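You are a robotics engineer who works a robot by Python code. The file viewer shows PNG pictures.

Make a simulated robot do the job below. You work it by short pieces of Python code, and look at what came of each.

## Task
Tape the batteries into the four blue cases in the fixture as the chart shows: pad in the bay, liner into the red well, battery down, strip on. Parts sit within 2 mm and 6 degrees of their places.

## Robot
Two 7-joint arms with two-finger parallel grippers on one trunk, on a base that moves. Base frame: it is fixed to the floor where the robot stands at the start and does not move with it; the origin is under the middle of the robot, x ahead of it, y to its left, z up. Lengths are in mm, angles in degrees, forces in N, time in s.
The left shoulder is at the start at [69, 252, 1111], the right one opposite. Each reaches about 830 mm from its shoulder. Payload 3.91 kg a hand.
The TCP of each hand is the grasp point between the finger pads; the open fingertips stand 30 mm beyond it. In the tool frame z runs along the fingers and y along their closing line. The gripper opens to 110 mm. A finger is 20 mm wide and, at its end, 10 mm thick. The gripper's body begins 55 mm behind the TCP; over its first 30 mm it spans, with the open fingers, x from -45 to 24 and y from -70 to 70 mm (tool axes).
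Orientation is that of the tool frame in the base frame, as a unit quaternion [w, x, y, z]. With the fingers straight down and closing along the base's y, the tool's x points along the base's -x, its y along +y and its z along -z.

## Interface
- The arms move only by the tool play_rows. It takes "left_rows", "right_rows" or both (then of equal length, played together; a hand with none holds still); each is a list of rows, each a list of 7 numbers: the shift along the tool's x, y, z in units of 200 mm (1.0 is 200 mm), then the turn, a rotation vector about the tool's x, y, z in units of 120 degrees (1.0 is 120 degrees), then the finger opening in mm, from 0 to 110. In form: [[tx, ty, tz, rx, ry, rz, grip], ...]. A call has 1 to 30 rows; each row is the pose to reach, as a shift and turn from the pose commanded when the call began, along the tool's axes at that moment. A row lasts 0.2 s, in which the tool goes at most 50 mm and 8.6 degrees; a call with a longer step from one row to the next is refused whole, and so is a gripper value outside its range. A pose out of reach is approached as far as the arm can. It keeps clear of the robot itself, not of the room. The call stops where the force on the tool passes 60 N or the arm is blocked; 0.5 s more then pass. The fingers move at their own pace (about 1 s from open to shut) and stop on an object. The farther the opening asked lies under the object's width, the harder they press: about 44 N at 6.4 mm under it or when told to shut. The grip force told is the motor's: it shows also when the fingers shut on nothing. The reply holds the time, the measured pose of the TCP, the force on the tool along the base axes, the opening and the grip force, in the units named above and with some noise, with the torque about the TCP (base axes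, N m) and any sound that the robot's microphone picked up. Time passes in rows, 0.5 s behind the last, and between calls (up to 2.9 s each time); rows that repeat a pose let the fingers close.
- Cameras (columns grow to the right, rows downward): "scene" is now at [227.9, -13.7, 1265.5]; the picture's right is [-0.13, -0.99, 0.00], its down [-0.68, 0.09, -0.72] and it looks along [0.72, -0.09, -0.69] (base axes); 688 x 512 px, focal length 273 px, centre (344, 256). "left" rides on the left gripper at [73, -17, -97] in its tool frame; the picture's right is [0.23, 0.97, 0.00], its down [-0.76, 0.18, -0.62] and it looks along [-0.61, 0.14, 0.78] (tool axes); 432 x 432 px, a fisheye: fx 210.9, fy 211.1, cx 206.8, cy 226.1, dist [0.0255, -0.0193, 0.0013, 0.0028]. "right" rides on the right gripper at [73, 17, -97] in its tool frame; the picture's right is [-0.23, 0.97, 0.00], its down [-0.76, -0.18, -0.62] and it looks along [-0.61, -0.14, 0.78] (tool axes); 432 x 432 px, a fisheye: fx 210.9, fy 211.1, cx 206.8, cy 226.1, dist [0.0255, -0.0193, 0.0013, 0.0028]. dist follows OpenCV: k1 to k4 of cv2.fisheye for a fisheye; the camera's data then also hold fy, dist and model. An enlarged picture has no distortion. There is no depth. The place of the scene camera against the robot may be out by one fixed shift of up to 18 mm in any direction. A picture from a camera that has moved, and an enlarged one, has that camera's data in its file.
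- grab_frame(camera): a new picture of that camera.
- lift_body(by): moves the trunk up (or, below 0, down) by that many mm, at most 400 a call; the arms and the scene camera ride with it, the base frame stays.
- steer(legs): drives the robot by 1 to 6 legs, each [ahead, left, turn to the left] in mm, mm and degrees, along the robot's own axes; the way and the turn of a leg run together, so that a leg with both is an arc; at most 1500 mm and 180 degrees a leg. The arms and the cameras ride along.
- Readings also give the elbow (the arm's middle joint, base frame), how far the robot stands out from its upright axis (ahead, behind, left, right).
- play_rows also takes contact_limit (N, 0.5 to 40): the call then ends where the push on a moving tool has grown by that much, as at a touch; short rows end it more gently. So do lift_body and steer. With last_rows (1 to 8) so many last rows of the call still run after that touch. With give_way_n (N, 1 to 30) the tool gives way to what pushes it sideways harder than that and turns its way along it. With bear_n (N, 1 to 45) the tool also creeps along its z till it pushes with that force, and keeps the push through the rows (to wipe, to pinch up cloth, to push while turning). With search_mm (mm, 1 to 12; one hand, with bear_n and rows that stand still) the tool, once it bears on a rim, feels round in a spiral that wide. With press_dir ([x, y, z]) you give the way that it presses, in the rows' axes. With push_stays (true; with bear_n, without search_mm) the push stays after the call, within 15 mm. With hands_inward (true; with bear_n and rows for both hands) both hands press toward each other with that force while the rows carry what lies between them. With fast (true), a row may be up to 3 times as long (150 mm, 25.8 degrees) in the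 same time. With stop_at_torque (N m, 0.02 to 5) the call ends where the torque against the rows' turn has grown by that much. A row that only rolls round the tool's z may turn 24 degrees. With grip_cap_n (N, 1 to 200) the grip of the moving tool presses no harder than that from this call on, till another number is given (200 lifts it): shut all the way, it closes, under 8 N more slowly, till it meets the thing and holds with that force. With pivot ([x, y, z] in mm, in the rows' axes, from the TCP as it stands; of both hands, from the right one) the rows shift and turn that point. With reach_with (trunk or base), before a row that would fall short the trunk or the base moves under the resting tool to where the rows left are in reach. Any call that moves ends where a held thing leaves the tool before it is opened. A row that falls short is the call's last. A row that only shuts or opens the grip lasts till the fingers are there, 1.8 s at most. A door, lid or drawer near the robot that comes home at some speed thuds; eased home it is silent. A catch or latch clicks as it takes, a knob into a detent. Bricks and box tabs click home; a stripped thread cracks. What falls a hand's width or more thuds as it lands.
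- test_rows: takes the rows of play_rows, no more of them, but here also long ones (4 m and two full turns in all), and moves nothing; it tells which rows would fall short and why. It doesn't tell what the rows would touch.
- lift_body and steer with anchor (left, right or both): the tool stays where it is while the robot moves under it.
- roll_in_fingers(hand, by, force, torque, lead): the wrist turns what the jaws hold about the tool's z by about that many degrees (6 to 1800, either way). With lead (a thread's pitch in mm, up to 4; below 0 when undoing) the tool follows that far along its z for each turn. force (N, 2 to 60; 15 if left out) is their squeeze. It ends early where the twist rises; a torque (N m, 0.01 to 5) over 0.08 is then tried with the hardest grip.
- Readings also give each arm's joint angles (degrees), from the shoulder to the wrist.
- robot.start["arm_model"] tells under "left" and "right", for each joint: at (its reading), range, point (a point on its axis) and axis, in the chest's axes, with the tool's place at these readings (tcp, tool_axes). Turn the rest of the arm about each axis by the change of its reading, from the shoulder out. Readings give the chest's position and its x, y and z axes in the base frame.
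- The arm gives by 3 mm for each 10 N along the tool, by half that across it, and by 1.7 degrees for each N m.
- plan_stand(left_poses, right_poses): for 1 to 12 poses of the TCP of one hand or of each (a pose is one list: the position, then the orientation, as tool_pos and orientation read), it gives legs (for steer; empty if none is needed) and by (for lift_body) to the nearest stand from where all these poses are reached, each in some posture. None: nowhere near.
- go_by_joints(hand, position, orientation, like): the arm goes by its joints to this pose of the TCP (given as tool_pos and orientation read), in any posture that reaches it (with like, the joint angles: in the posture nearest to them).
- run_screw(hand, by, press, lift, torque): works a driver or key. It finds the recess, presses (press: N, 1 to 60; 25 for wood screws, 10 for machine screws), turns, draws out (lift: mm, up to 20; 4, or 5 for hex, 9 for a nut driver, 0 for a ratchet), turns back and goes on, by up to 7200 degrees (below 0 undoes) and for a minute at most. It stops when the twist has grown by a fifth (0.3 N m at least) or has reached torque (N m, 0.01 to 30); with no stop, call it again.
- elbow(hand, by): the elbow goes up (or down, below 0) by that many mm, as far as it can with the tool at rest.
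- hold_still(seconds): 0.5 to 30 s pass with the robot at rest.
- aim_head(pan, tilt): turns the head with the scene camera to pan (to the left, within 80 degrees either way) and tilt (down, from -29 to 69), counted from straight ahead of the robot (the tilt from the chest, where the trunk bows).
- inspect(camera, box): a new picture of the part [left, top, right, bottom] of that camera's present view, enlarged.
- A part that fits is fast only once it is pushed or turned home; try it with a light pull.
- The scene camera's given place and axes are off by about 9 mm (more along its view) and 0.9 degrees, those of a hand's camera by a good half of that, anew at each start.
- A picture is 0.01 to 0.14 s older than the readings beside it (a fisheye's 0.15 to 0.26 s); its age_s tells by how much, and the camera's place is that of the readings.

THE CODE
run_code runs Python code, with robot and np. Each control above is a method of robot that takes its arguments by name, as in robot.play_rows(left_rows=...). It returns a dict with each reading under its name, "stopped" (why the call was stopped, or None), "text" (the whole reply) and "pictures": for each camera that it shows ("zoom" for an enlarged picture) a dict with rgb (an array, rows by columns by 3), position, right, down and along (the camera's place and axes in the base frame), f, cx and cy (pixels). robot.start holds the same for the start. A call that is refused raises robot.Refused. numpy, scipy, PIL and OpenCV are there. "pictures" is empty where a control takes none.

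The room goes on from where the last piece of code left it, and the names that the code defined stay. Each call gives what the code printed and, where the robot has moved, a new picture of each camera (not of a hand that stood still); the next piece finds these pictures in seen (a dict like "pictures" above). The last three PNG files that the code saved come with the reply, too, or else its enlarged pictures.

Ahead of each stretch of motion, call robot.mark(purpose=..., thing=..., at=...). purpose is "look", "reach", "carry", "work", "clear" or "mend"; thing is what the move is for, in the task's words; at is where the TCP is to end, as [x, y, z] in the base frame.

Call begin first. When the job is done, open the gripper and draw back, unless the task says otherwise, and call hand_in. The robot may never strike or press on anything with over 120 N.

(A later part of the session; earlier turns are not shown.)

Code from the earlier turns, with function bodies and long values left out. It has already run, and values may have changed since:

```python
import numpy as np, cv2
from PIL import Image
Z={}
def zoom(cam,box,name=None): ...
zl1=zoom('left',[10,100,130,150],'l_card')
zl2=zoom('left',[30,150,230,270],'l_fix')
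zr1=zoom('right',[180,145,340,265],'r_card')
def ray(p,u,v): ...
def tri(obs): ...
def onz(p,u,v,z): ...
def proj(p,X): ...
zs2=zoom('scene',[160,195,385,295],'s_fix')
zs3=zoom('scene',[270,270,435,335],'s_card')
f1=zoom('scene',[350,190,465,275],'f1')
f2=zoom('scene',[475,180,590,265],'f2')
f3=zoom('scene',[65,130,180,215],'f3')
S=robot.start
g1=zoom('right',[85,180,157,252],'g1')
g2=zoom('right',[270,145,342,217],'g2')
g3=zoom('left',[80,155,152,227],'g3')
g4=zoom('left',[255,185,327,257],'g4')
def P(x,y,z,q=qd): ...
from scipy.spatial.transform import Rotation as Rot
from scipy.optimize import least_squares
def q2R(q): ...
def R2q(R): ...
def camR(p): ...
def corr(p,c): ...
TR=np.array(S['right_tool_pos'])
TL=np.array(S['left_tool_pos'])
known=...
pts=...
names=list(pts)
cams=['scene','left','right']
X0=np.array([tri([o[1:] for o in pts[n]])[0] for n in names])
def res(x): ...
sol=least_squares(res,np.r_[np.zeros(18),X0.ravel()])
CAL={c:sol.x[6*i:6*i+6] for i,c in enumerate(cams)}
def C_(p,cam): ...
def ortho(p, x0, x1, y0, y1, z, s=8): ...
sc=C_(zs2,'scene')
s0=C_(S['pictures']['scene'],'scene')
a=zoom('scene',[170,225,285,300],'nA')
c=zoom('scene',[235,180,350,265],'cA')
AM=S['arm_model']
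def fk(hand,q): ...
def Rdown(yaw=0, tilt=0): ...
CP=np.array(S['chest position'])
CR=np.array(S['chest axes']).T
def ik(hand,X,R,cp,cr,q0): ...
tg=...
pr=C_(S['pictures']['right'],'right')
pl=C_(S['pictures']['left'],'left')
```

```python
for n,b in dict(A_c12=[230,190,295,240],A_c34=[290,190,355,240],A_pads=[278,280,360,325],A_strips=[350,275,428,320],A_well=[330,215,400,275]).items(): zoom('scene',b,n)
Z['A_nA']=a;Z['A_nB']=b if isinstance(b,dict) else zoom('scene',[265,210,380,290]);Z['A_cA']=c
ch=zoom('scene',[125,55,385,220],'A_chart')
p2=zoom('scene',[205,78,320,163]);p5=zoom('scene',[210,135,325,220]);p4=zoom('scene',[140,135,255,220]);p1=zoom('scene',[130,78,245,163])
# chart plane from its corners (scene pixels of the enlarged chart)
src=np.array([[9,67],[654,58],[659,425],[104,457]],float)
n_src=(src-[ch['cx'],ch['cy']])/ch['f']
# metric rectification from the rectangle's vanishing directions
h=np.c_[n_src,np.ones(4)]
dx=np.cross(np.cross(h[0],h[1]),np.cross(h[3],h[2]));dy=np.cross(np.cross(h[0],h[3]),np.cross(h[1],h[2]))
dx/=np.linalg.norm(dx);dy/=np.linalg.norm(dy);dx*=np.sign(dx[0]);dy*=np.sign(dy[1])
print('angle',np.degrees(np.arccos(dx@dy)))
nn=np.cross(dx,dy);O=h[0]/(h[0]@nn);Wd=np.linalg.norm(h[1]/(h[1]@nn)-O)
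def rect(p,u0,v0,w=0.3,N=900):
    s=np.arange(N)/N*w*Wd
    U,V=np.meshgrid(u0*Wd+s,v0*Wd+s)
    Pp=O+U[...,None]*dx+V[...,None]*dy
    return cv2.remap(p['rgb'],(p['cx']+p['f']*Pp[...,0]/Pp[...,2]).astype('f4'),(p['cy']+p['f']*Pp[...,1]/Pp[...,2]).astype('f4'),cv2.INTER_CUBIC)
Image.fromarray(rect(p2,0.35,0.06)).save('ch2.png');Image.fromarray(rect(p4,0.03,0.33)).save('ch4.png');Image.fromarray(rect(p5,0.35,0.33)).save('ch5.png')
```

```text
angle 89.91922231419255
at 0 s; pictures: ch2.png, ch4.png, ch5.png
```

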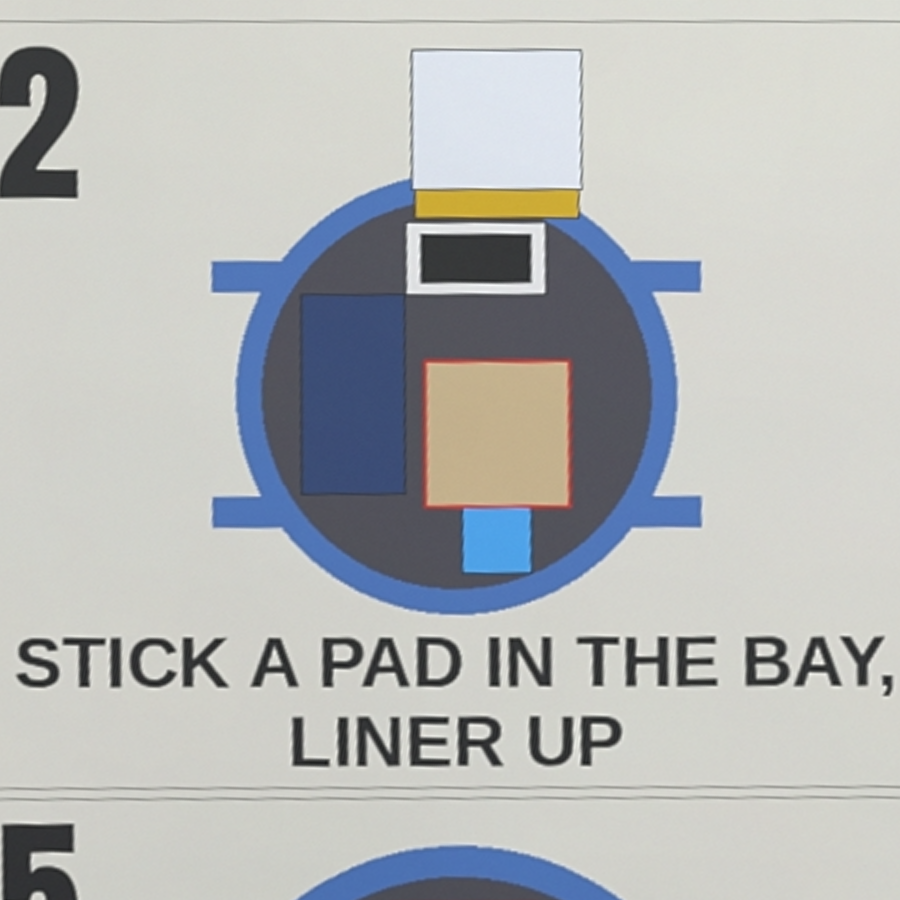

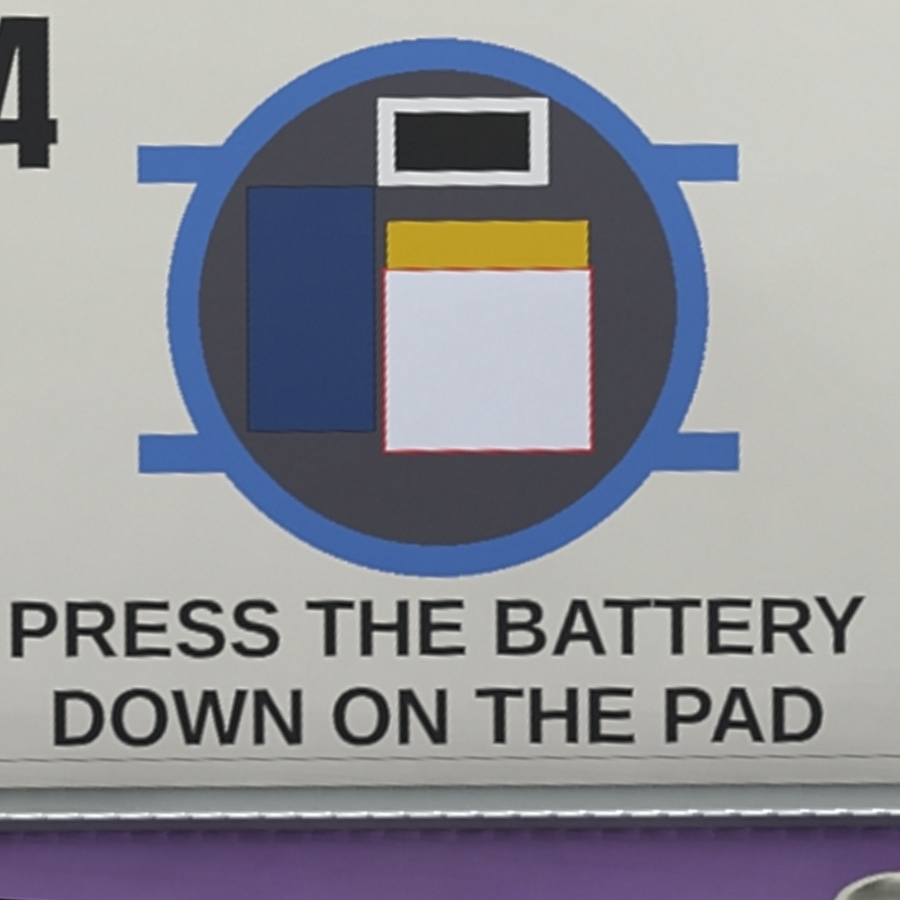

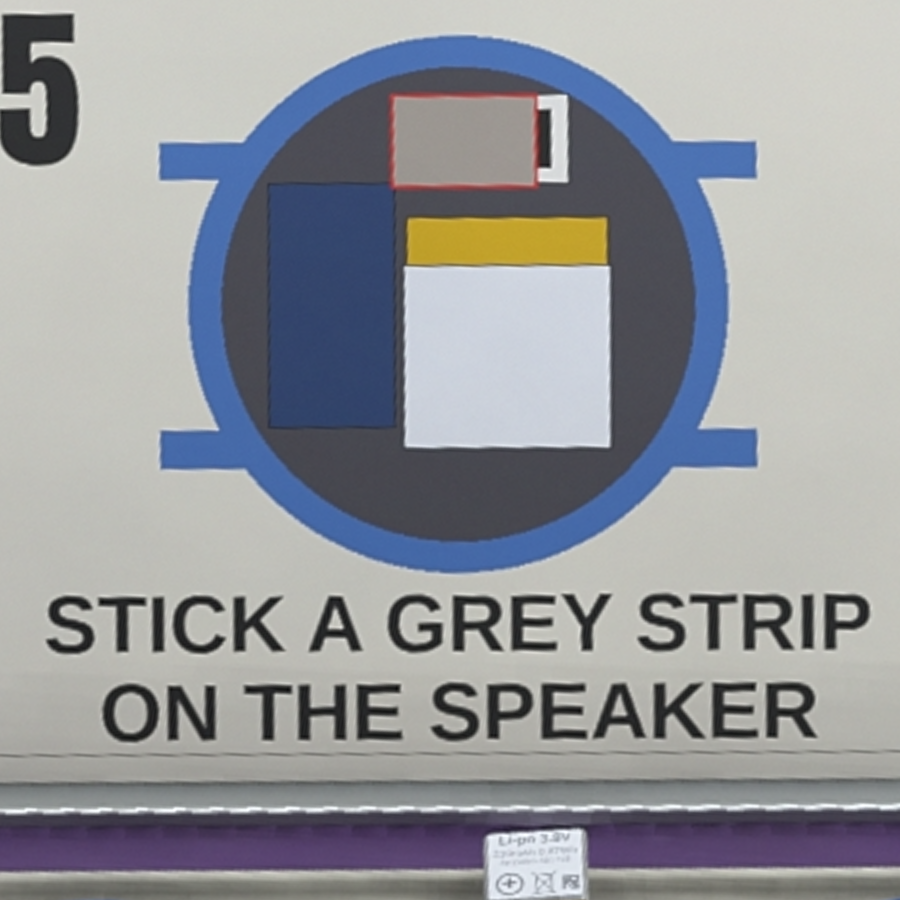

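```python
robot.mark(purpose='reach',thing='first blue case',at=[567,23,1108])
r=robot.steer(legs=[[160,170,0]])
print(r['text'])
for k,v in r['pictures'].items(): print(k,{a:b for a,b in v.items() if a in('position','right','down','along')})
last=r
```

```text
clock: 2.5
left_tool_pos: [660.6, 397.0, 1126.8]
left_orientation: [-0.001, 0.0, 1.0, 0.0]
left_ft_force: [0.3, 1.2, -0.3]
left_ft_torque: [0.02, 0.0, 0.04]
left_gripper_width: 110.0
left_grasp_force: 0.0
left_joint angles: [136.3, 41.5, -78.1, 94.6, -74.2, 111.7, -122.4]
left_elbow: [483.4, 619.2, 1195.5]
right_tool_pos: [566.3, 21.8, 1107.5]
right_orientation: [-0.001, 0.0, 1.0, 0.0]
right_ft_force: [0.5, 0.6, 0.0]
right_ft_torque: [0.0, -0.04, 0.0]
right_gripper_width: 109.8
right_grasp_force: 0.1
right_joint angles: [125.9, 34.3, -63.1, 113.8, -70.9, 115.2, -94.8]
right_elbow: [514.7, -249.8, 1162.1]
trunk travel left (down, up): [-375.0, 139.0]
robot x, y, heading: [160.7, 169.2, -0.2]
stands out: [551.0, 299.0, 524.0, 491.0]
chest position: [212.3, 169.6, 1120.6]
chest axes: [[0.8748, -0.0013, -0.4845], [0.0013, 1.0, -0.0003], [0.4845, -0.0004, 0.8748]]
head pan, tilt: [-7.5, 43.6]
at 2 s; pictures: scene, right, left
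```

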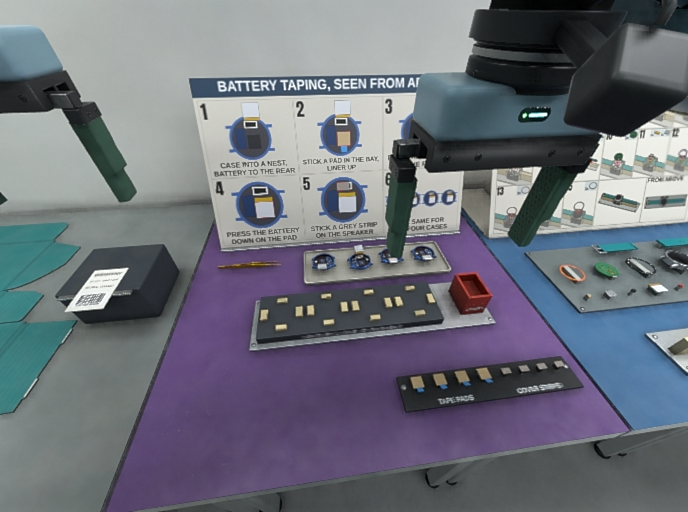

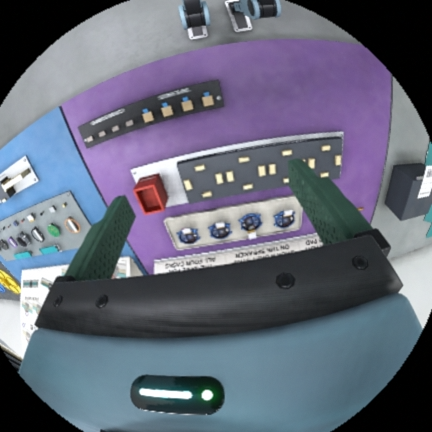

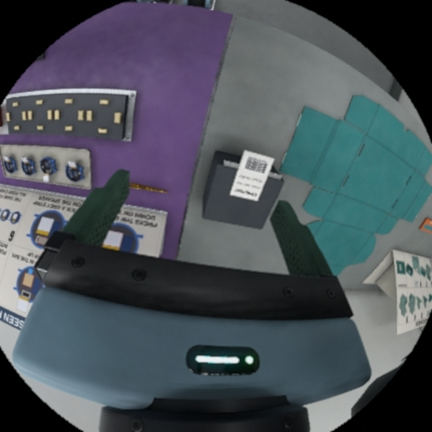

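```python
for k,v in r['pictures'].items(): print(k,v['position'],v['right'].round(4).tolist(),v['down'].round(4).tolist(),v['along'].round(4).tolist())
B_full=dict(r['pictures'])
zoom('right',[235,188,307,260],'B_r_c12');zoom('right',[168,200,240,272],'B_r_c34');zoom('scene',[305,232,380,288],'B_c12')
```

```text
at 2 s; pictures: 046_zoom.png, 047_zoom.png, 048_zoom.png
```

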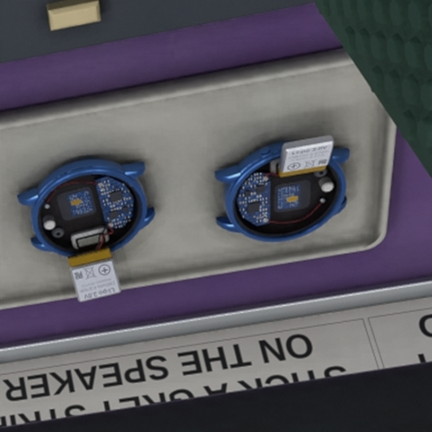

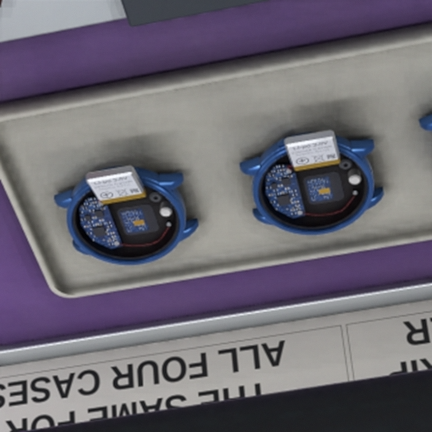

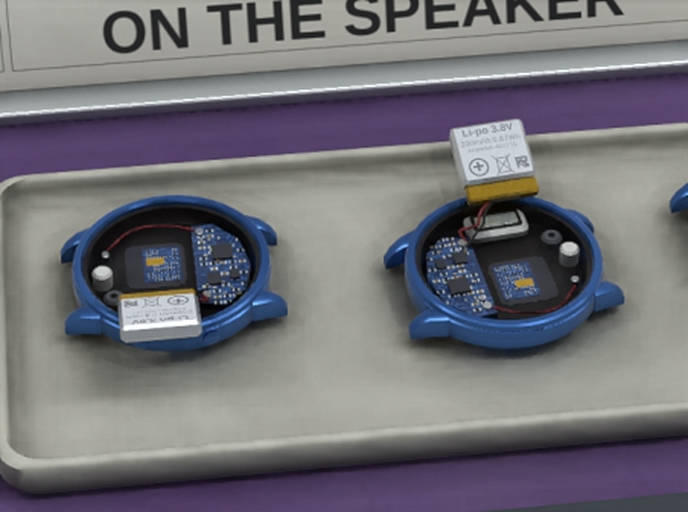

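```python
zoom('right',[138,72,228,162],'B_r_pads');zoom('right',[76,90,148,162],'B_r_strips');zoom('scene',[395,345,505,415],'B_pads')
```

```text
at 2 s; pictures: 049_zoom.png, 050_zoom.png, 051_zoom.png
```

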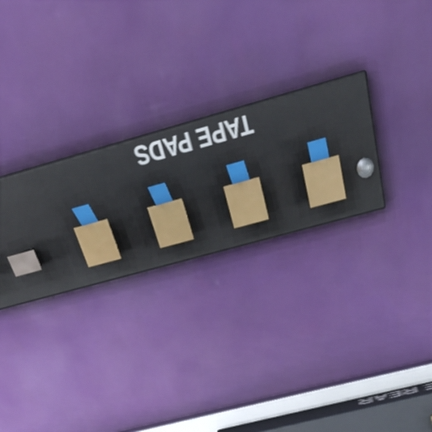

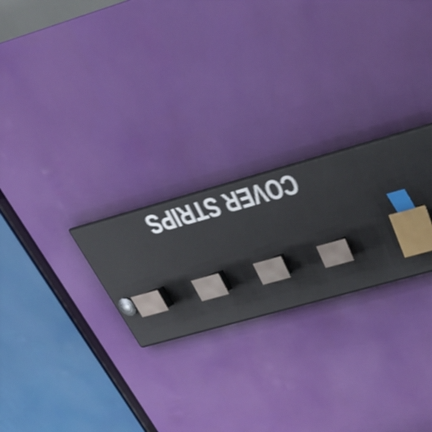

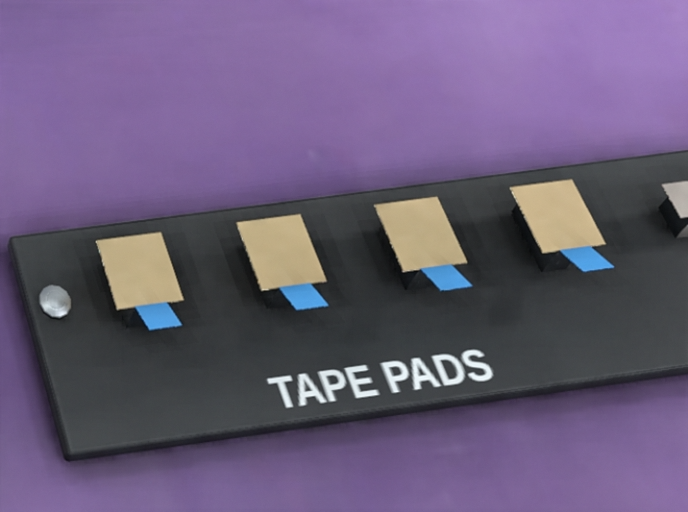

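```python
zoom('scene',[495,340,590,410],'B_strips');zoom('scene',[425,260,505,335],'B_well');zoom('scene',[372,232,447,288],'B_c34')
zoom('scene',[245,275,360,360],'B_nA');zoom('scene',[340,270,455,355],'B_nB')
```

```text
at 2 s; pictures: 054_zoom.png, 055_zoom.png, 056_zoom.png
```

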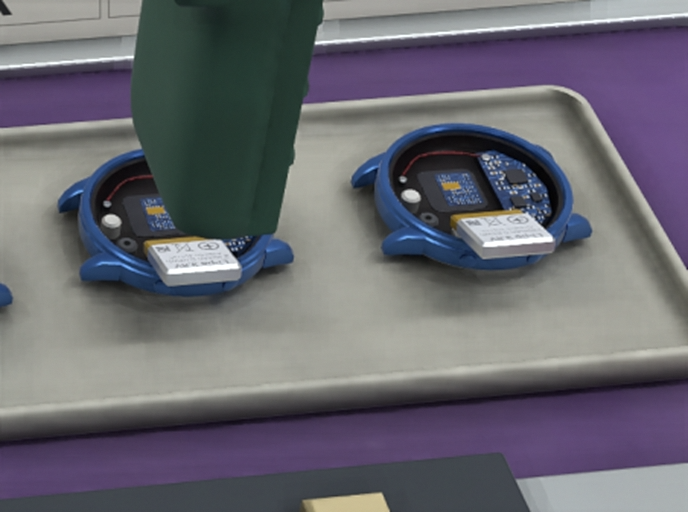

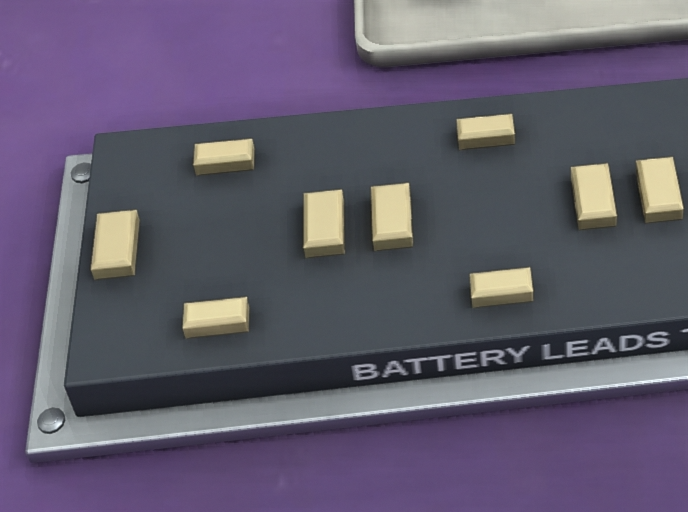

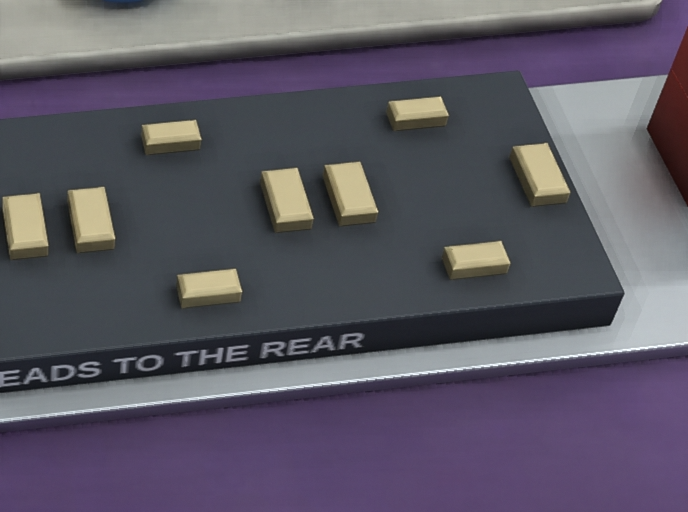

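```python
zoom('right',[122,152,194,224],'B_r_well');zoom('right',[178,140,250,212],'B_r_nB');zoom('right',[228,128,300,200],'B_r_nA')
```

```text
at 2 s; pictures: 057_zoom.png, 058_zoom.png, 059_zoom.png
```

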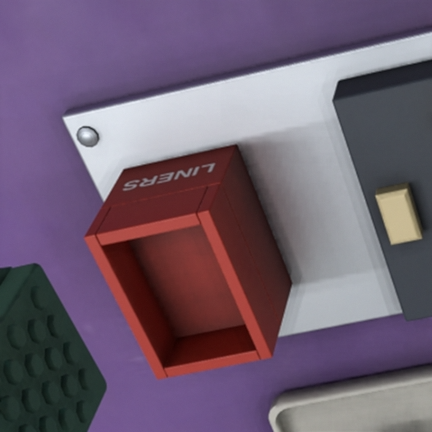

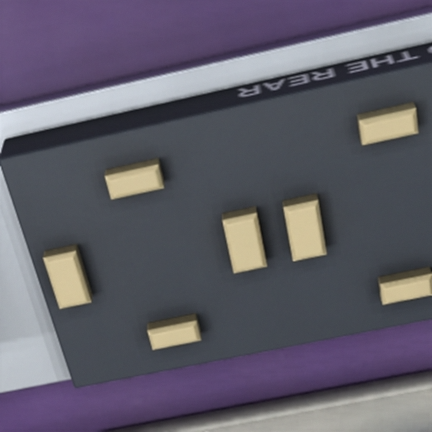

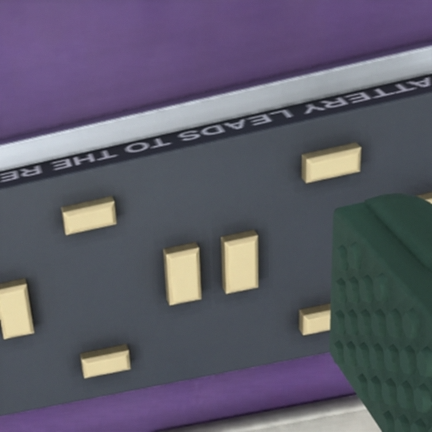

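```python
zoom('left',[0,85,72,157],'B_l_nB');zoom('left',[65,80,137,152],'B_l_nA')
Z['A_l_fixA']=g3
LM={}
for i in range(4):
    cy=217-74*i
    LM[f'n{i+1}L']=np.array([662,cy+27.8,872.5]);LM[f'n{i+1}R']=np.array([662,cy-27.8,872.5])
    LM[f'n{i+1}F']=np.array([662-26.4,cy,872.5]);LM[f'n{i+1}B']=np.array([662+26.4,cy,872.5])
    LM[f'pad{i+1}']=np.array([530.3,32.8-32.1*i,865.8])
def tanmask(im):
    f=cv2.GaussianBlur(im.astype('f4'),(0,0),0.7)
    return ((f[...,0]-f[...,2])>14)&((f[...,1]-f[...,2])>8)&(f[...,0]>70)
def blobs(p,cam,names,maxd=4):
    m=tanmask(p['rgb']).astype('u1'); n,lab,st,ce=cv2.connectedComponentsWithStats(m)
    H,W=m.shape; q=C_(p,cam); out={}
    for nm in names:
        X=LM[nm]; d=(X-q['position'])@q['along']
        if d<20: continue
        uv=proj(q,X); s=p['f']/d
        if not(0<uv[0]<W and 0<uv[1]<H): continue
        ok=[k for k in range(1,n) if st[k,4]>30*s*s*0.6]
        if not ok: continue
        k=min(ok,key=lambda k:np.linalg.norm(ce[k]-uv))
        x,y,w,h,a=st[k]
        if np.linalg.norm(ce[k]-uv)>maxd*s or x<1 or y<1 or x+w>W-1 or y+h>H-1: continue
        out[nm]=(ce[k],a/s/s,np.linalg.norm(ce[k]-uv)/s)
    return out
views={'As':('scene',['A_nA','A_nB','A_pads']),'Bs':('scene',['B_nA','B_nB','B_pads']),'Ar':('right',['r_card']),'Br':('right',['B_r_nA','B_r_nB','B_r_pads','B_r_well']),'Al':('left',['l_card','l_fix']),'Bl':('left',['B_l_nA','B_l_nB'])}
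OBS=[]
for vn,(cam,zs) in views.items():
    for zn in zs:
        o=blobs(Z[zn],cam,list(LM),6)
        print(vn,zn,{k:(round(v[1]),round(v[2],1)) for k,v in o.items()})
        for k,v in o.items(): OBS.append([vn,cam,zn,k,v[0],v[1]])
```

```text
As A_nA {'n1L': (213, np.float64(0.6)), 'n1R': (203, np.float64(0.4)), 'n1F': (161, np.float64(0.8)), 'n1B': (158, np.float64(0.4)), 'n2L': (200, np.float64(0.4)), 'n2R': (189, np.float64(0.4)), 'n2F': (156, np.float64(0.6)), 'n2B': (152, np.float64(0.2)), 'n3L': (187, np.float64(0.5)), 'n3F': (147, np.float64(0.5)), 'n3B': (146, np.float64(0.5))}
As A_nB {'n3R': (168, np.float64(0.3)), 'n3F': (145, np.float64(0.5)), 'n3B': (132, np.float64(0.2)), 'n4L': (161, np.float64(0.2)), 'n4R': (147, np.float64(0.2)), 'n4F': (124, np.float64(0.3)), 'n4B': (108, np.float64(0.3))}
As A_pads {'pad1': (175, np.float64(0.2)), 'pad2': (175, np.float64(0.2)), 'pad3': (173, np.float64(0.4)), 'pad4': (172, np.float64(0.6))}
Bs B_nA {'n1L': (210, np.float64(0.7)), 'n1R': (198, np.float64(0.4)), 'n1F': (156, np.float64(0.8)), 'n1B': (150, np.float64(0.6)), 'n2L': (194, np.float64(0.3)), 'n2R': (192, np.float64(0.5)), 'n2F': (148, np.float64(0.3)), 'n2B': (144, np.float64(0.5)), 'n3L': (194, np.float64(0.6))}
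Bs B_nB {'n2R': (189, np.float64(0.5)), 'n3L': (189, np.float64(0.7)), 'n3R': (182, np.float64(1.3)), 'n3F': (145, np.float64(0.7)), 'n3B': (125, np.float64(0.9)), 'n4L': (184, np.float64(1.5)), 'n4R': (183, np.float64(2.2)), 'n4F': (143, np.float64(1.6)), 'n4B': (122, np.float64(1.8))}
Bs B_pads {'pad1': (229, np.float64(0.6)), 'pad2': (228, np.float64(0.5)), 'pad3': (226, np.float64(0.5)), 'pad4': (227, np.float64(0.6))}
Ar r_card {'pad1': (91, np.float64(5.0)), 'n3R': (69, np.float64(5.3)), 'pad3': (227, np.float64(0.2)), 'n4L': (215, np.float64(0.3)), 'n4R': (196, np.float64(0.8)), 'n4F': (161, np.float64(0.6)), 'n4B': (157, np.float64(0.7)), 'pad4': (218, np.float64(0.5))}
Br B_r_nA {'n2R': (223, np.float64(1.3)), 'n2F': (161, np.float64(1.3)), 'n2B': (93, np.float64(2.9)), 'n3L': (218, np.float64(1.3)), 'n3F': (151, np.float64(1.5)), 'n3B': (147, np.float64(1.3))}
Br B_r_nB {'n3R': (197, np.float64(1.4)), 'n3F': (149, np.float64(1.4)), 'n4L': (197, np.float64(1.5)), 'n4R': (195, np.float64(1.6)), 'n4F': (143, np.float64(1.5)), 'n4B': (136, np.float64(1.5))}
Br B_r_pads {'pad1': (268, np.float64(1.8)), 'pad2': (264, np.float64(1.8)), 'pad3': (260, np.float64(1.8)), 'pad4': (261, np.float64(1.9))}
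Br B_r_well {'n4R': (191, np.float64(1.4))}
Al l_card {'pad1': (279, np.float64(0.9)), 'pad2': (285, np.float64(0.7)), 'pad3': (290, np.float64(0.5)), 'n4R': (239, np.float64(2.5)), 'n4F': (165, np.float64(1.8)), 'n4B': (140, np.float64(3.5)), 'pad4': (298, np.float64(0.3))}
Al l_fix {'n1L': (220, np.float64(1.3)), 'n1R': (224, np.float64(1.2)), 'n1F': (162, np.float64(1.0)), 'n1B': (163, np.float64(1.7)), 'pad1': (291, np.float64(1.0)), 'n2L': (231, np.float64(1.2)), 'n2R': (247, np.float64(1.4)), 'n2F': (173, np.float64(0.7)), 'n2B': (163, np.float64(1.6)), 'pad2': (299, np.float64(0.8)), 'pad3': (306, np.float64(0.5)), 'n4R': (266, np.float64(2.3)), 'n4F': (185, np.float64(1.7)), 'n4B': (155, np.float64(3.4)), 'pad4': (305, np.float64(0.4))}
Bl B_l_nA {'n1L': (259, np.float64(1.4)), 'n1R': (254, np.float64(1.8)), 'n1F': (174, np.float64(1.5)), 'n1B': (165, np.float64(1.6)), 'n2L': (256, np.float64(1.8)), 'n2F': (182, np.float64(1.4)), 'n2B': (168, np.float64(1.7))}
Bl B_l_nB {'n1L': (292, np.float64(1.6)), 'n1R': (297, np.float64(2.2)), 'n1F': (197, np.float64(1.6)), 'n1B': (188, np.float64(1.7)), 'pad1': (422, np.float64(2.4)), 'n2L': (290, np.float64(1.9)), 'n2R': (316, np.float64(2.4)), 'n2F': (208, np.float64(1.8)), 'n2B': (198, np.float64(2.0)), 'pad2': (430, np.float64(2.3)), 'n3L': (302, np.float64(2.4)), 'n3R': (328, np.float64(3.4)), 'n3F': (218, np.float64(2.2)), 'n3B': (205, np.float64(2.7)), 'pad3': (443, np.float64(2.1)), 'n4L': (322, np.float64(3.4)), 'n4R': (359, np.float64(4.7)), 'n4F': (221, np.float64(3.5)), 'n4B': (211, np.float64(3.3))}
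at 2 s; pictures: 060_zoom.png, 061_zoom.png
```

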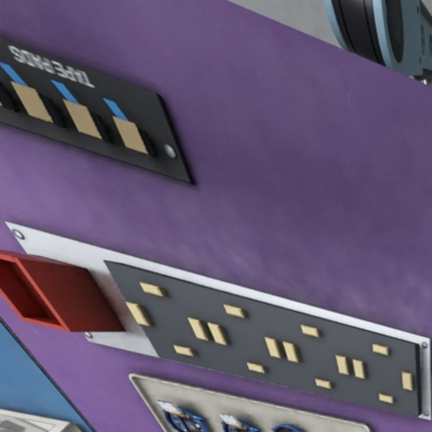

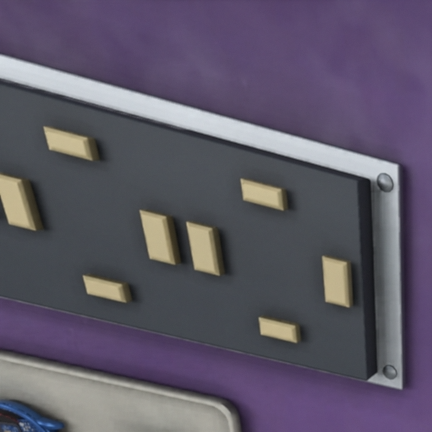

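```python
bad={('r_card','pad1'),('r_card','n3R'),('B_r_nA','n2B')}
OB=[o for o in OBS if (o[2],o[3]) not in bad]
vns=list(views)
def mkmap(m):
    x0,y0,w,pitch,a,b,z,zp=m[:8]; L={}
    R=Rot.from_euler('z',w,degrees=True).as_matrix()
    for i in range(4):
        for k,d in dict(L=(0,a),R=(0,-a),F=(-b,0),B=(b,0),C=(0,0)).items():
            L[f'n{i+1}{k}']=np.array([x0,y0,z])+R@np.array([d[0],d[1]-pitch*i,0])
        L[f'pad{i+1}']=np.array([m[8+2*i],m[9+2*i],zp])
    return L
m0=np.r_[662,217,0,74,27.8,26.4,872.5,865.8,[v for i in range(4) for v in LM[f'pad{i+1}'][:2]]]
def res2(x,det=False):
    C={c:x[6*i:6*i+6] for i,c in enumerate(cams)}; V={v:x[18+6*i:24+6*i] for i,v in enumerate(vns)}
    L=mkmap(x[18+6*len(vns):]); r=[]
    for c,p,u,v,Y in known:
        q=corr(p,C[c]); s=p['f']/np.linalg.norm(Y-q['position'])
        r+=list((proj(q,Y)-[u,v])/s/(1.2 if c=='scene' else 0.8))
    n0=len(r)
    cache={}
    for vn,cam,zn,k,uv,_ in OB:
        if zn not in cache: cache[zn]=corr(Z[zn],C[cam]+V[vn])
        q=cache[zn]; s=q['f']/((L[k]-q['position'])@q['along'])
        r+=list((proj(q,L[k])-uv)/s/0.25)
    if det: return np.array(r[:n0]),np.array(r[n0:])*0.25
    r+=list(C['scene'][:3]/12)+list(C['scene'][3:]/0.7)
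    for c in('left','right'): r+=list(C[c][:3]/5)+list(C[c][3:]/0.4)
    for v in vns: r+=list(V[v][:3]/1.0)+list(V[v][3:]/0.08)
    return np.array(r)
x0=np.r_[[v for c in cams for v in CAL[c]],np.zeros(6*len(vns)),m0]
sol=least_squares(res2,x0,loss='soft_l1')
CAL={c:sol.x[6*i:6*i+6] for i,c in enumerate(cams)}; VV={v:sol.x[18+6*i:24+6*i] for i,v in enumerate(vns)}
mp=sol.x[18+6*len(vns):]; LMf=mkmap(mp)
print(CAL);print(VV);print(mp); a_,b_=res2(sol.x,True);print(a_,b_.std())
cov=np.linalg.inv(sol.jac.T@sol.jac);print(np.sqrt(np.diag(cov))[:18],np.sqrt(np.diag(cov))[-16:])
```

```text
{'scene': array([ 2.67, 14.68, 18.14,  0.76,  0.16,  0.02]), 'left': array([-0.89,  0.74, -5.08,  0.07, -0.03,  0.61]), 'right': array([-0.51,  3.08,  9.77, -0.3 ,  0.11,  0.05])}
{'As': array([ 0.09, -0.32,  0.28, -0.  ,  0.01,  0.01]), 'Bs': array([0.14, 0.22, 1.12, 0.01, 0.02, 0.  ]), 'Ar': array([ 0.32,  0.26,  0.24, -0.  ,  0.04, -0.04]), 'Br': array([-1.17,  0.34, -0.54, -0.01, -0.04,  0.05]), 'Al': array([ 0.6 , -0.23, -0.42, -0.04,  0.02,  0.06]), 'Bl': array([ 0.61, -0.3 , -0.14,  0.06, -0.  , -0.03])}
[662.   216.45  -0.51  73.89  27.79  26.17 874.08 865.59 531.26  32.88
 531.01   0.88 530.7  -31.08 530.43 -63.06]
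[ 0.29 -0.9   0.63  0.58 -0.09 -0.61 -0.41  0.41 -0.06 -0.2   0.12  0.61
 -0.15 -0.39 -1.07  0.53  0.69  0.27  0.66  0.1  -0.4  -0.53 -1.36  0.27] 0.17348664888107776
[1.14 0.96 1.02 0.17 0.14 0.1  0.52 0.61 0.89 0.17 0.13 0.13 0.65 0.73
 0.82 0.21 0.17 0.15] [1.12 0.78 0.13 0.21 0.09 0.1  1.31 1.3  0.96 0.72 0.97 0.76 0.99 0.8
 1.02 0.85]
at 2 s; pictures: none, as the robot has not moved
```

```python
def view_of(n): 
    return {'A_r':'Ar','B_r':'Br','B_l':'Bl'}.get(n[:3], 'As' if n[0]=='A' else 'Bs')
def CZ(n):
    vn=view_of(n); cam=views[vn][0]; return corr(Z[n],CAL[cam]+VV[vn])
def crop(p,X,half=32,N=800):
    # virtual pinhole crop (same centre and axes) round world point X, half width in mm
    d=(np.array(X)-p['position'])@p['along']; uv=proj(p,X); h=half*p['f']/d; k=N/(2*h)
    M=np.array([[k,0,-(uv[0]-h)*k],[0,k,-(uv[1]-h)*k]])
    q=dict(p); q['rgb']=cv2.warpAffine(np.ascontiguousarray(p['rgb']),M,(N,N),flags=cv2.INTER_CUBIC)
    q['f']=p['f']*k;q['cx']=(p['cx']-uv[0]+h)*k;q['cy']=(p['cy']-uv[1]+h)*k
    return q
def save(im,n,gamma=0.75):
    if isinstance(im,dict): im=im['rgb']
    Image.fromarray((255*(im/255.)**gamma).astype('u1')).save(n)
cA=crop(CZ('A_c12'),[783,65,868]);cB=crop(CZ('B_c12'),[783,65,868]);cR=crop(CZ('B_r_c12'),[786,65,868],36)
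save(cA,'a.png');save(cB,'b.png');save(cR,'c.png')
```

```text
at 2 s; pictures: a.png, b.png, c.png
```

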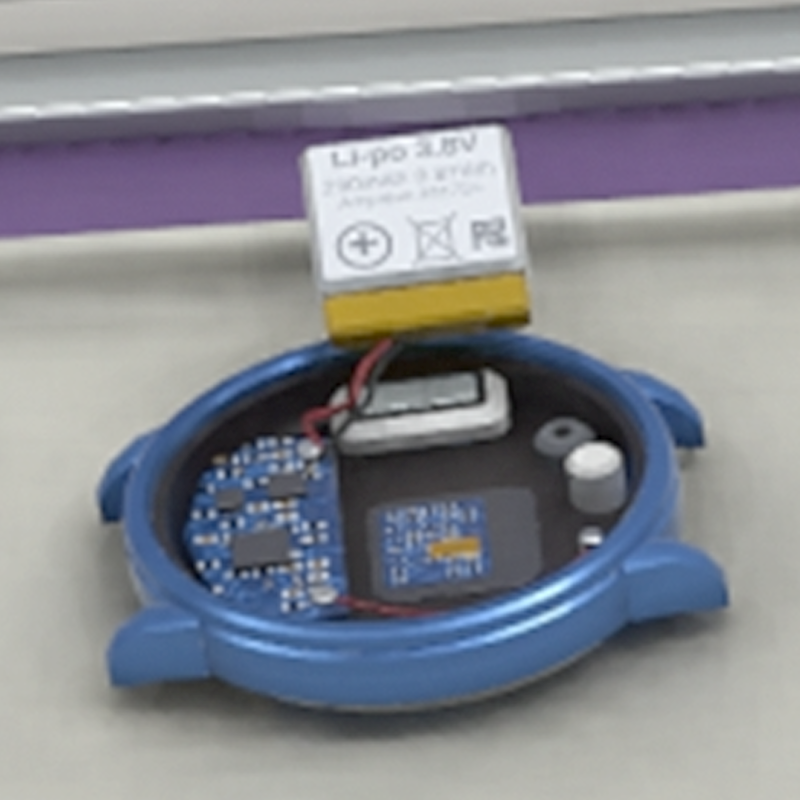

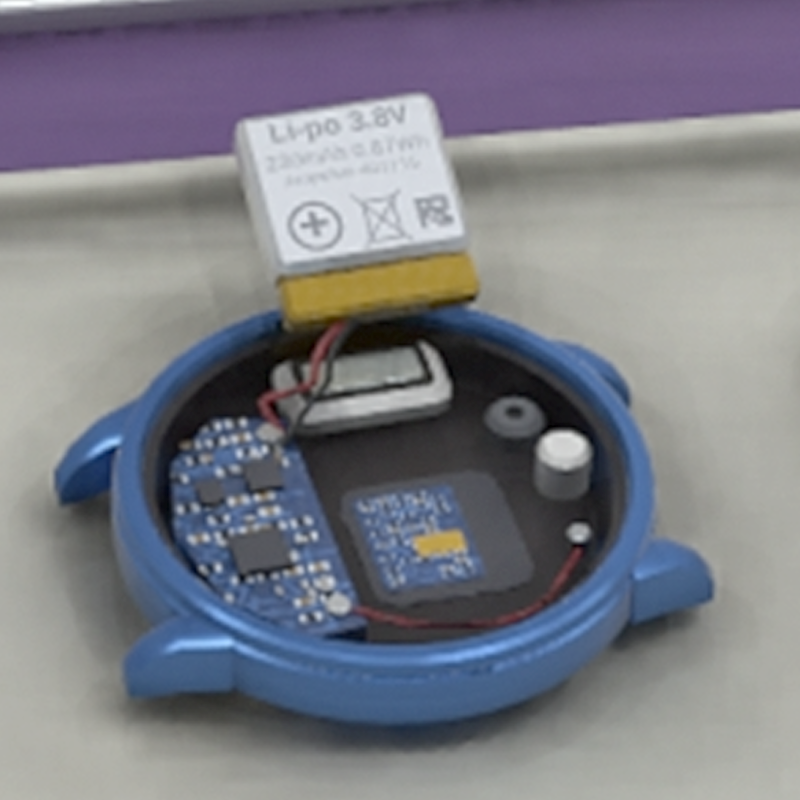

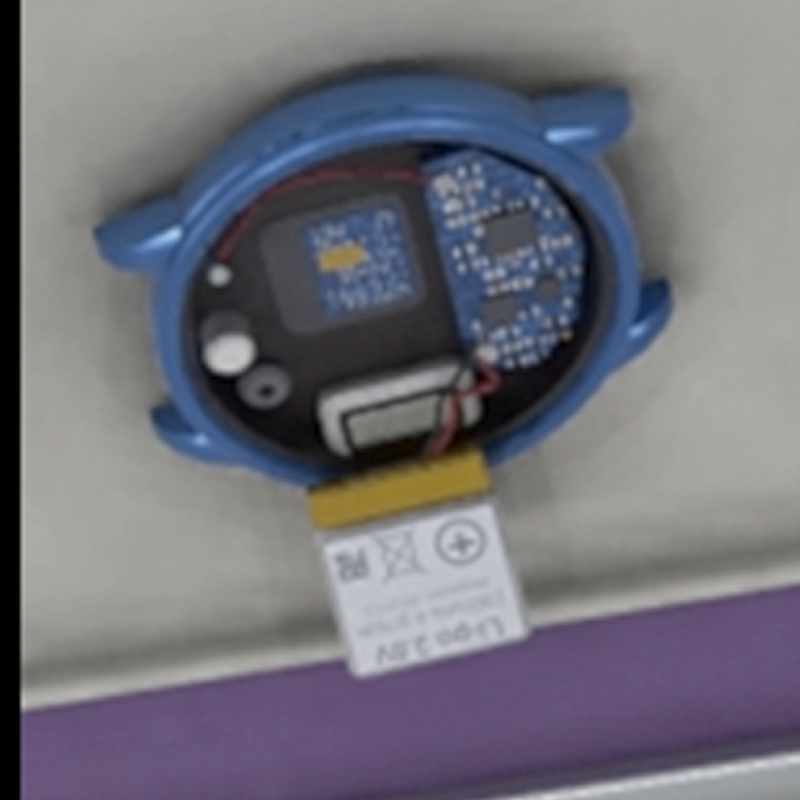

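```python
F2={'batTL':[(305,148),(245,120),(528,638)],'batTR':[(502,126),(428,94),(356,676)],'batBL':[(324,283),(277,266),(494,499)],'batBR':[(520,259),(464,238),(324,534)],
'plus':[(364,244),(315,225),(460,542)],'yelBL':[(330,337),(288,322),(482,452)],'yelBR':[(528,314),(478,292),(308,490)],
'cyl':[(593,461),(564,448),(229,354)],'ring':[(563,432),(514,413),(265,390)],'solR':[(591,539),(579,533),(219,274)],'solF':[(324,596),(338,604),(443,184)],'solB':[(310,450),(270,433),(486,355)],
'orange':[(455,547),(439,543),(342,258)],'chip':[(261,546),(261,549),(512,236)],'spk':[(420,393),(371,368),(396,422)],
'lugFL':[(111,685),(129,697),(627,89)],'lugFR':[(728,605),(713,600),(96,229)],'lugBL':[(103,521),(61,505),(668,282)]}
P2={}
for k,v in F2.items():
    X,e=tri([(p,*uv) for p,uv in zip((cA,cB,cR),v)]);P2[k]=X;print(k,X,e)
```

```text
batTL [812.18  73.05 873.61] [0.1, 0.1, 0.2]
batTR [813.95  57.25 873.11] [0.1, 0.0, 0.1]
batBL [799.7   72.03 868.34] [0.4, 0.2, 0.3]
batBR [800.15  56.35 868.92] [0.5, 0.3, 0.5]
plus [802.57  68.5  869.98] [0.2, 0.1, 0.1]
yelBL [796.02  71.74 865.61] [0.3, 0.1, 0.2]
yelBR [796.84  55.8  865.94] [0.2, 0.2, 0.2]
cyl [783.78  50.96 860.16] [0.1, 0.1, 0.1]
ring [789.9   53.75 858.85] [0.2, 0.1, 0.1]
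solR [775.92  51.22 858.15] [0.1, 0.1, 0.1]
solF [769.83  71.93 858.86] [0.1, 0.1, 0.1]
solB [790.38  74.   858.73] [0.1, 0.1, 0.0]
orange [777.41  62.3  857.19] [0.2, 0.1, 0.1]
chip [776.37  77.17 859.53] [0.2, 0.2, 0.2]
spk [794.83  65.   860.6 ] [0.1, 0.1, 0.0]
lugFL [766.49  89.22 854.24] [0.1, 0.1, 0.1]
lugFR [771.49  40.95 853.78] [0.2, 0.1, 0.2]
lugBL [789.39  91.4  853.98] [0.1, 0.3, 0.2]
at 2 s; pictures: none, as the robot has not moved
```

```python
print('knee',tri([(cA,355,407),(cB,312,388),(cR,452,400)]))
pA=crop(CZ('A_pads'),[528,0.9,866],18);pB=crop(CZ('B_pads'),[528,0.9,866],18);pR=crop(CZ('B_r_pads'),[528,0.9,866],18)
save(pA,'a.png');save(pB,'b.png');save(pR,'c.png')
```

```text
knee (array([793.18,  70.2 , 860.73]), [0.0, 0.1, 0.1])
at 2 s; pictures: a.png, b.png, c.png
```

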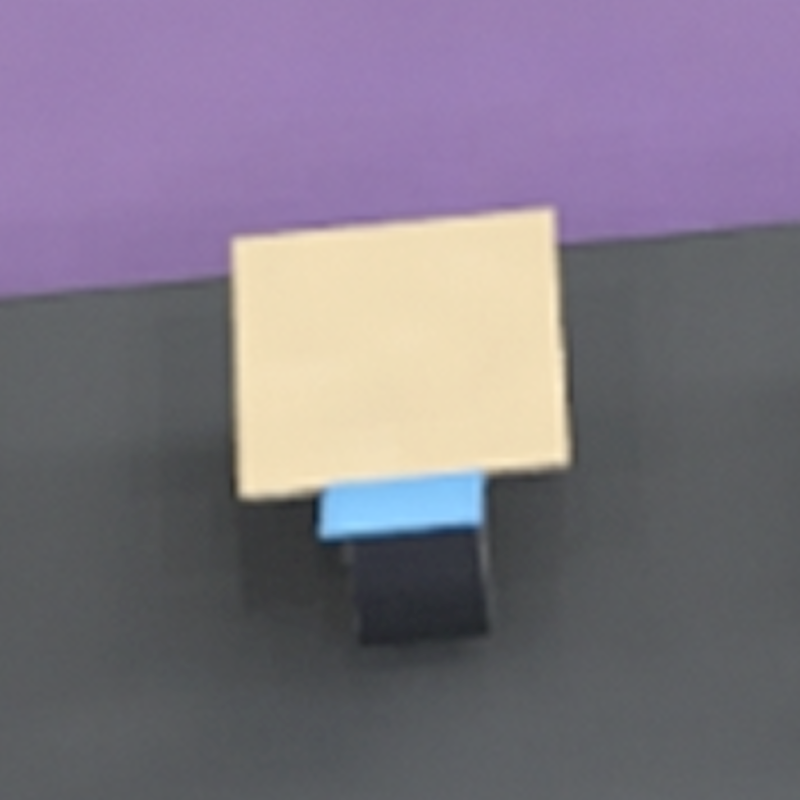

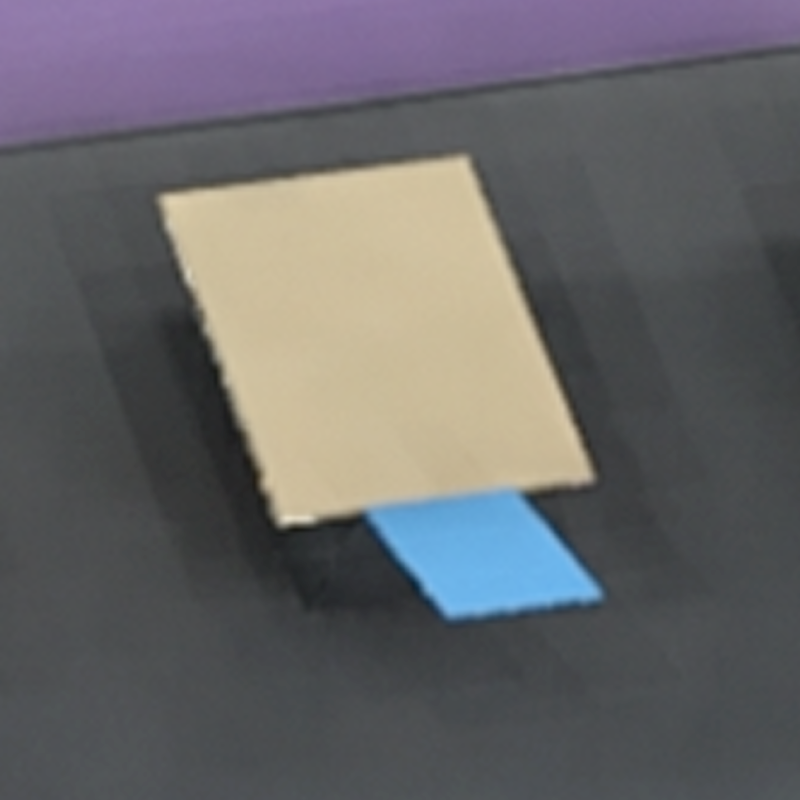

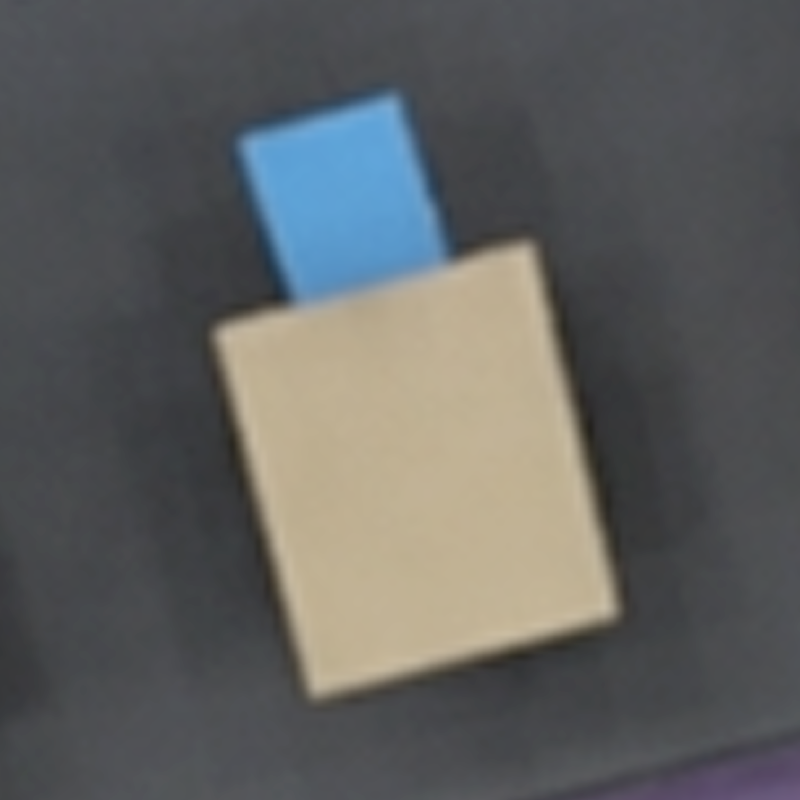

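```python
FP={'BL':[(231,238),(158,195),(622,615)],'BR':[(555,207),(468,154),(311,702)],'FL':[(239,498),(277,522),(536,238)],'FR':[(571,465),(596,481),(212,328)],
'tbL':[(325,486),(366,511),(451,262)],'tbR':[(485,470),(520,488),(295,304)],'ttL':[(319,540),(447,620),(399,91)],'ttR':[(482,526),(606,599),(236,138)]}
for k,v in FP.items():
    X,e=tri([(p,*uv) for p,uv in zip((pA,pB,pR),v)]);print(k,X,e)
# rim: inner top edge (blue/black border on the far side and sides), outer silhouettes
def circ(c,r,z,n=120):
    t=np.linspace(0,2*np.pi,n);return np.c_[c[0]+r*np.cos(t),c[1]+r*np.sin(t),np.full(n,z)]
def draw(p,curves,gamma=0.75):
    im=(255*(p['rgb']/255.)**gamma).astype('u1').copy()
    for pts,col in curves:
        uv=np.array([proj(p,X) for X in pts])
        if len(uv)==1: cv2.drawMarker(im,tuple(int(round(t)) for t in uv[0]),col,cv2.MARKER_CROSS,12,1)
        else: cv2.polylines(im,[(uv*16).astype('i4')],False,col,1,cv2.LINE_AA,4)
    return im
inner={0:[(152,490),(200,420),(280,372),(560,370),(625,420),(641,480),(600,558),(500,605),(400,618),(280,608),(190,565)],
1:[(143,460),(170,395),(240,340),(500,333),(580,380),(625,460),(605,555),(520,620),(420,641),(300,629),(190,565)],
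2:[(182,320),(215,232),(290,165),(400,140),(500,148),(580,200),(611,280),(585,365),(520,430),(250,436),(200,390)]}
def rr(x):
    return [np.linalg.norm(onz(p,u,v,x[3])[:2]-x[:2])-x[2] for i,p in enumerate((cA,cB,cR)) for u,v in inner[i]]
s=least_squares(rr,[780.5,66.3,19.7,863]);print(s.x,np.std(s.fun))
c=s.x
cur=[(circ(c,c[2],c[3]),(255,0,0)),(circ(c,22.2,861),(0,255,0)),(circ(c,22.2,856),(255,255,0))]
for p,n in zip((cA,cB,cR),'abc'): Image.fromarray(draw(p,cur)).save(n+'.png')
```

```text
BL [538.33   8.25 865.92] [0.1, 0.0, 0.1]
BR [538.31  -6.61 865.8 ] [0.0, 0.0, 0.0]
FL [523.63   8.39 865.81] [0.1, 0.1, 0.2]
FR [523.5   -6.51 865.78] [0.0, 0.0, 0.0]
tbL [523.51   4.49 866.18] [0.1, 0.1, 0.2]
tbR [523.44  -2.68 866.27] [0.1, 0.1, 0.1]
ttL [516.86   4.6  870.98] [0.1, 0.0, 0.1]
ttR [516.81  -2.65 870.87] [0.1, 0.1, 0.0]
[781.05  66.05  19.31 861.66] 0.490083324316772
at 2 s; pictures: a.png, b.png, c.png
```

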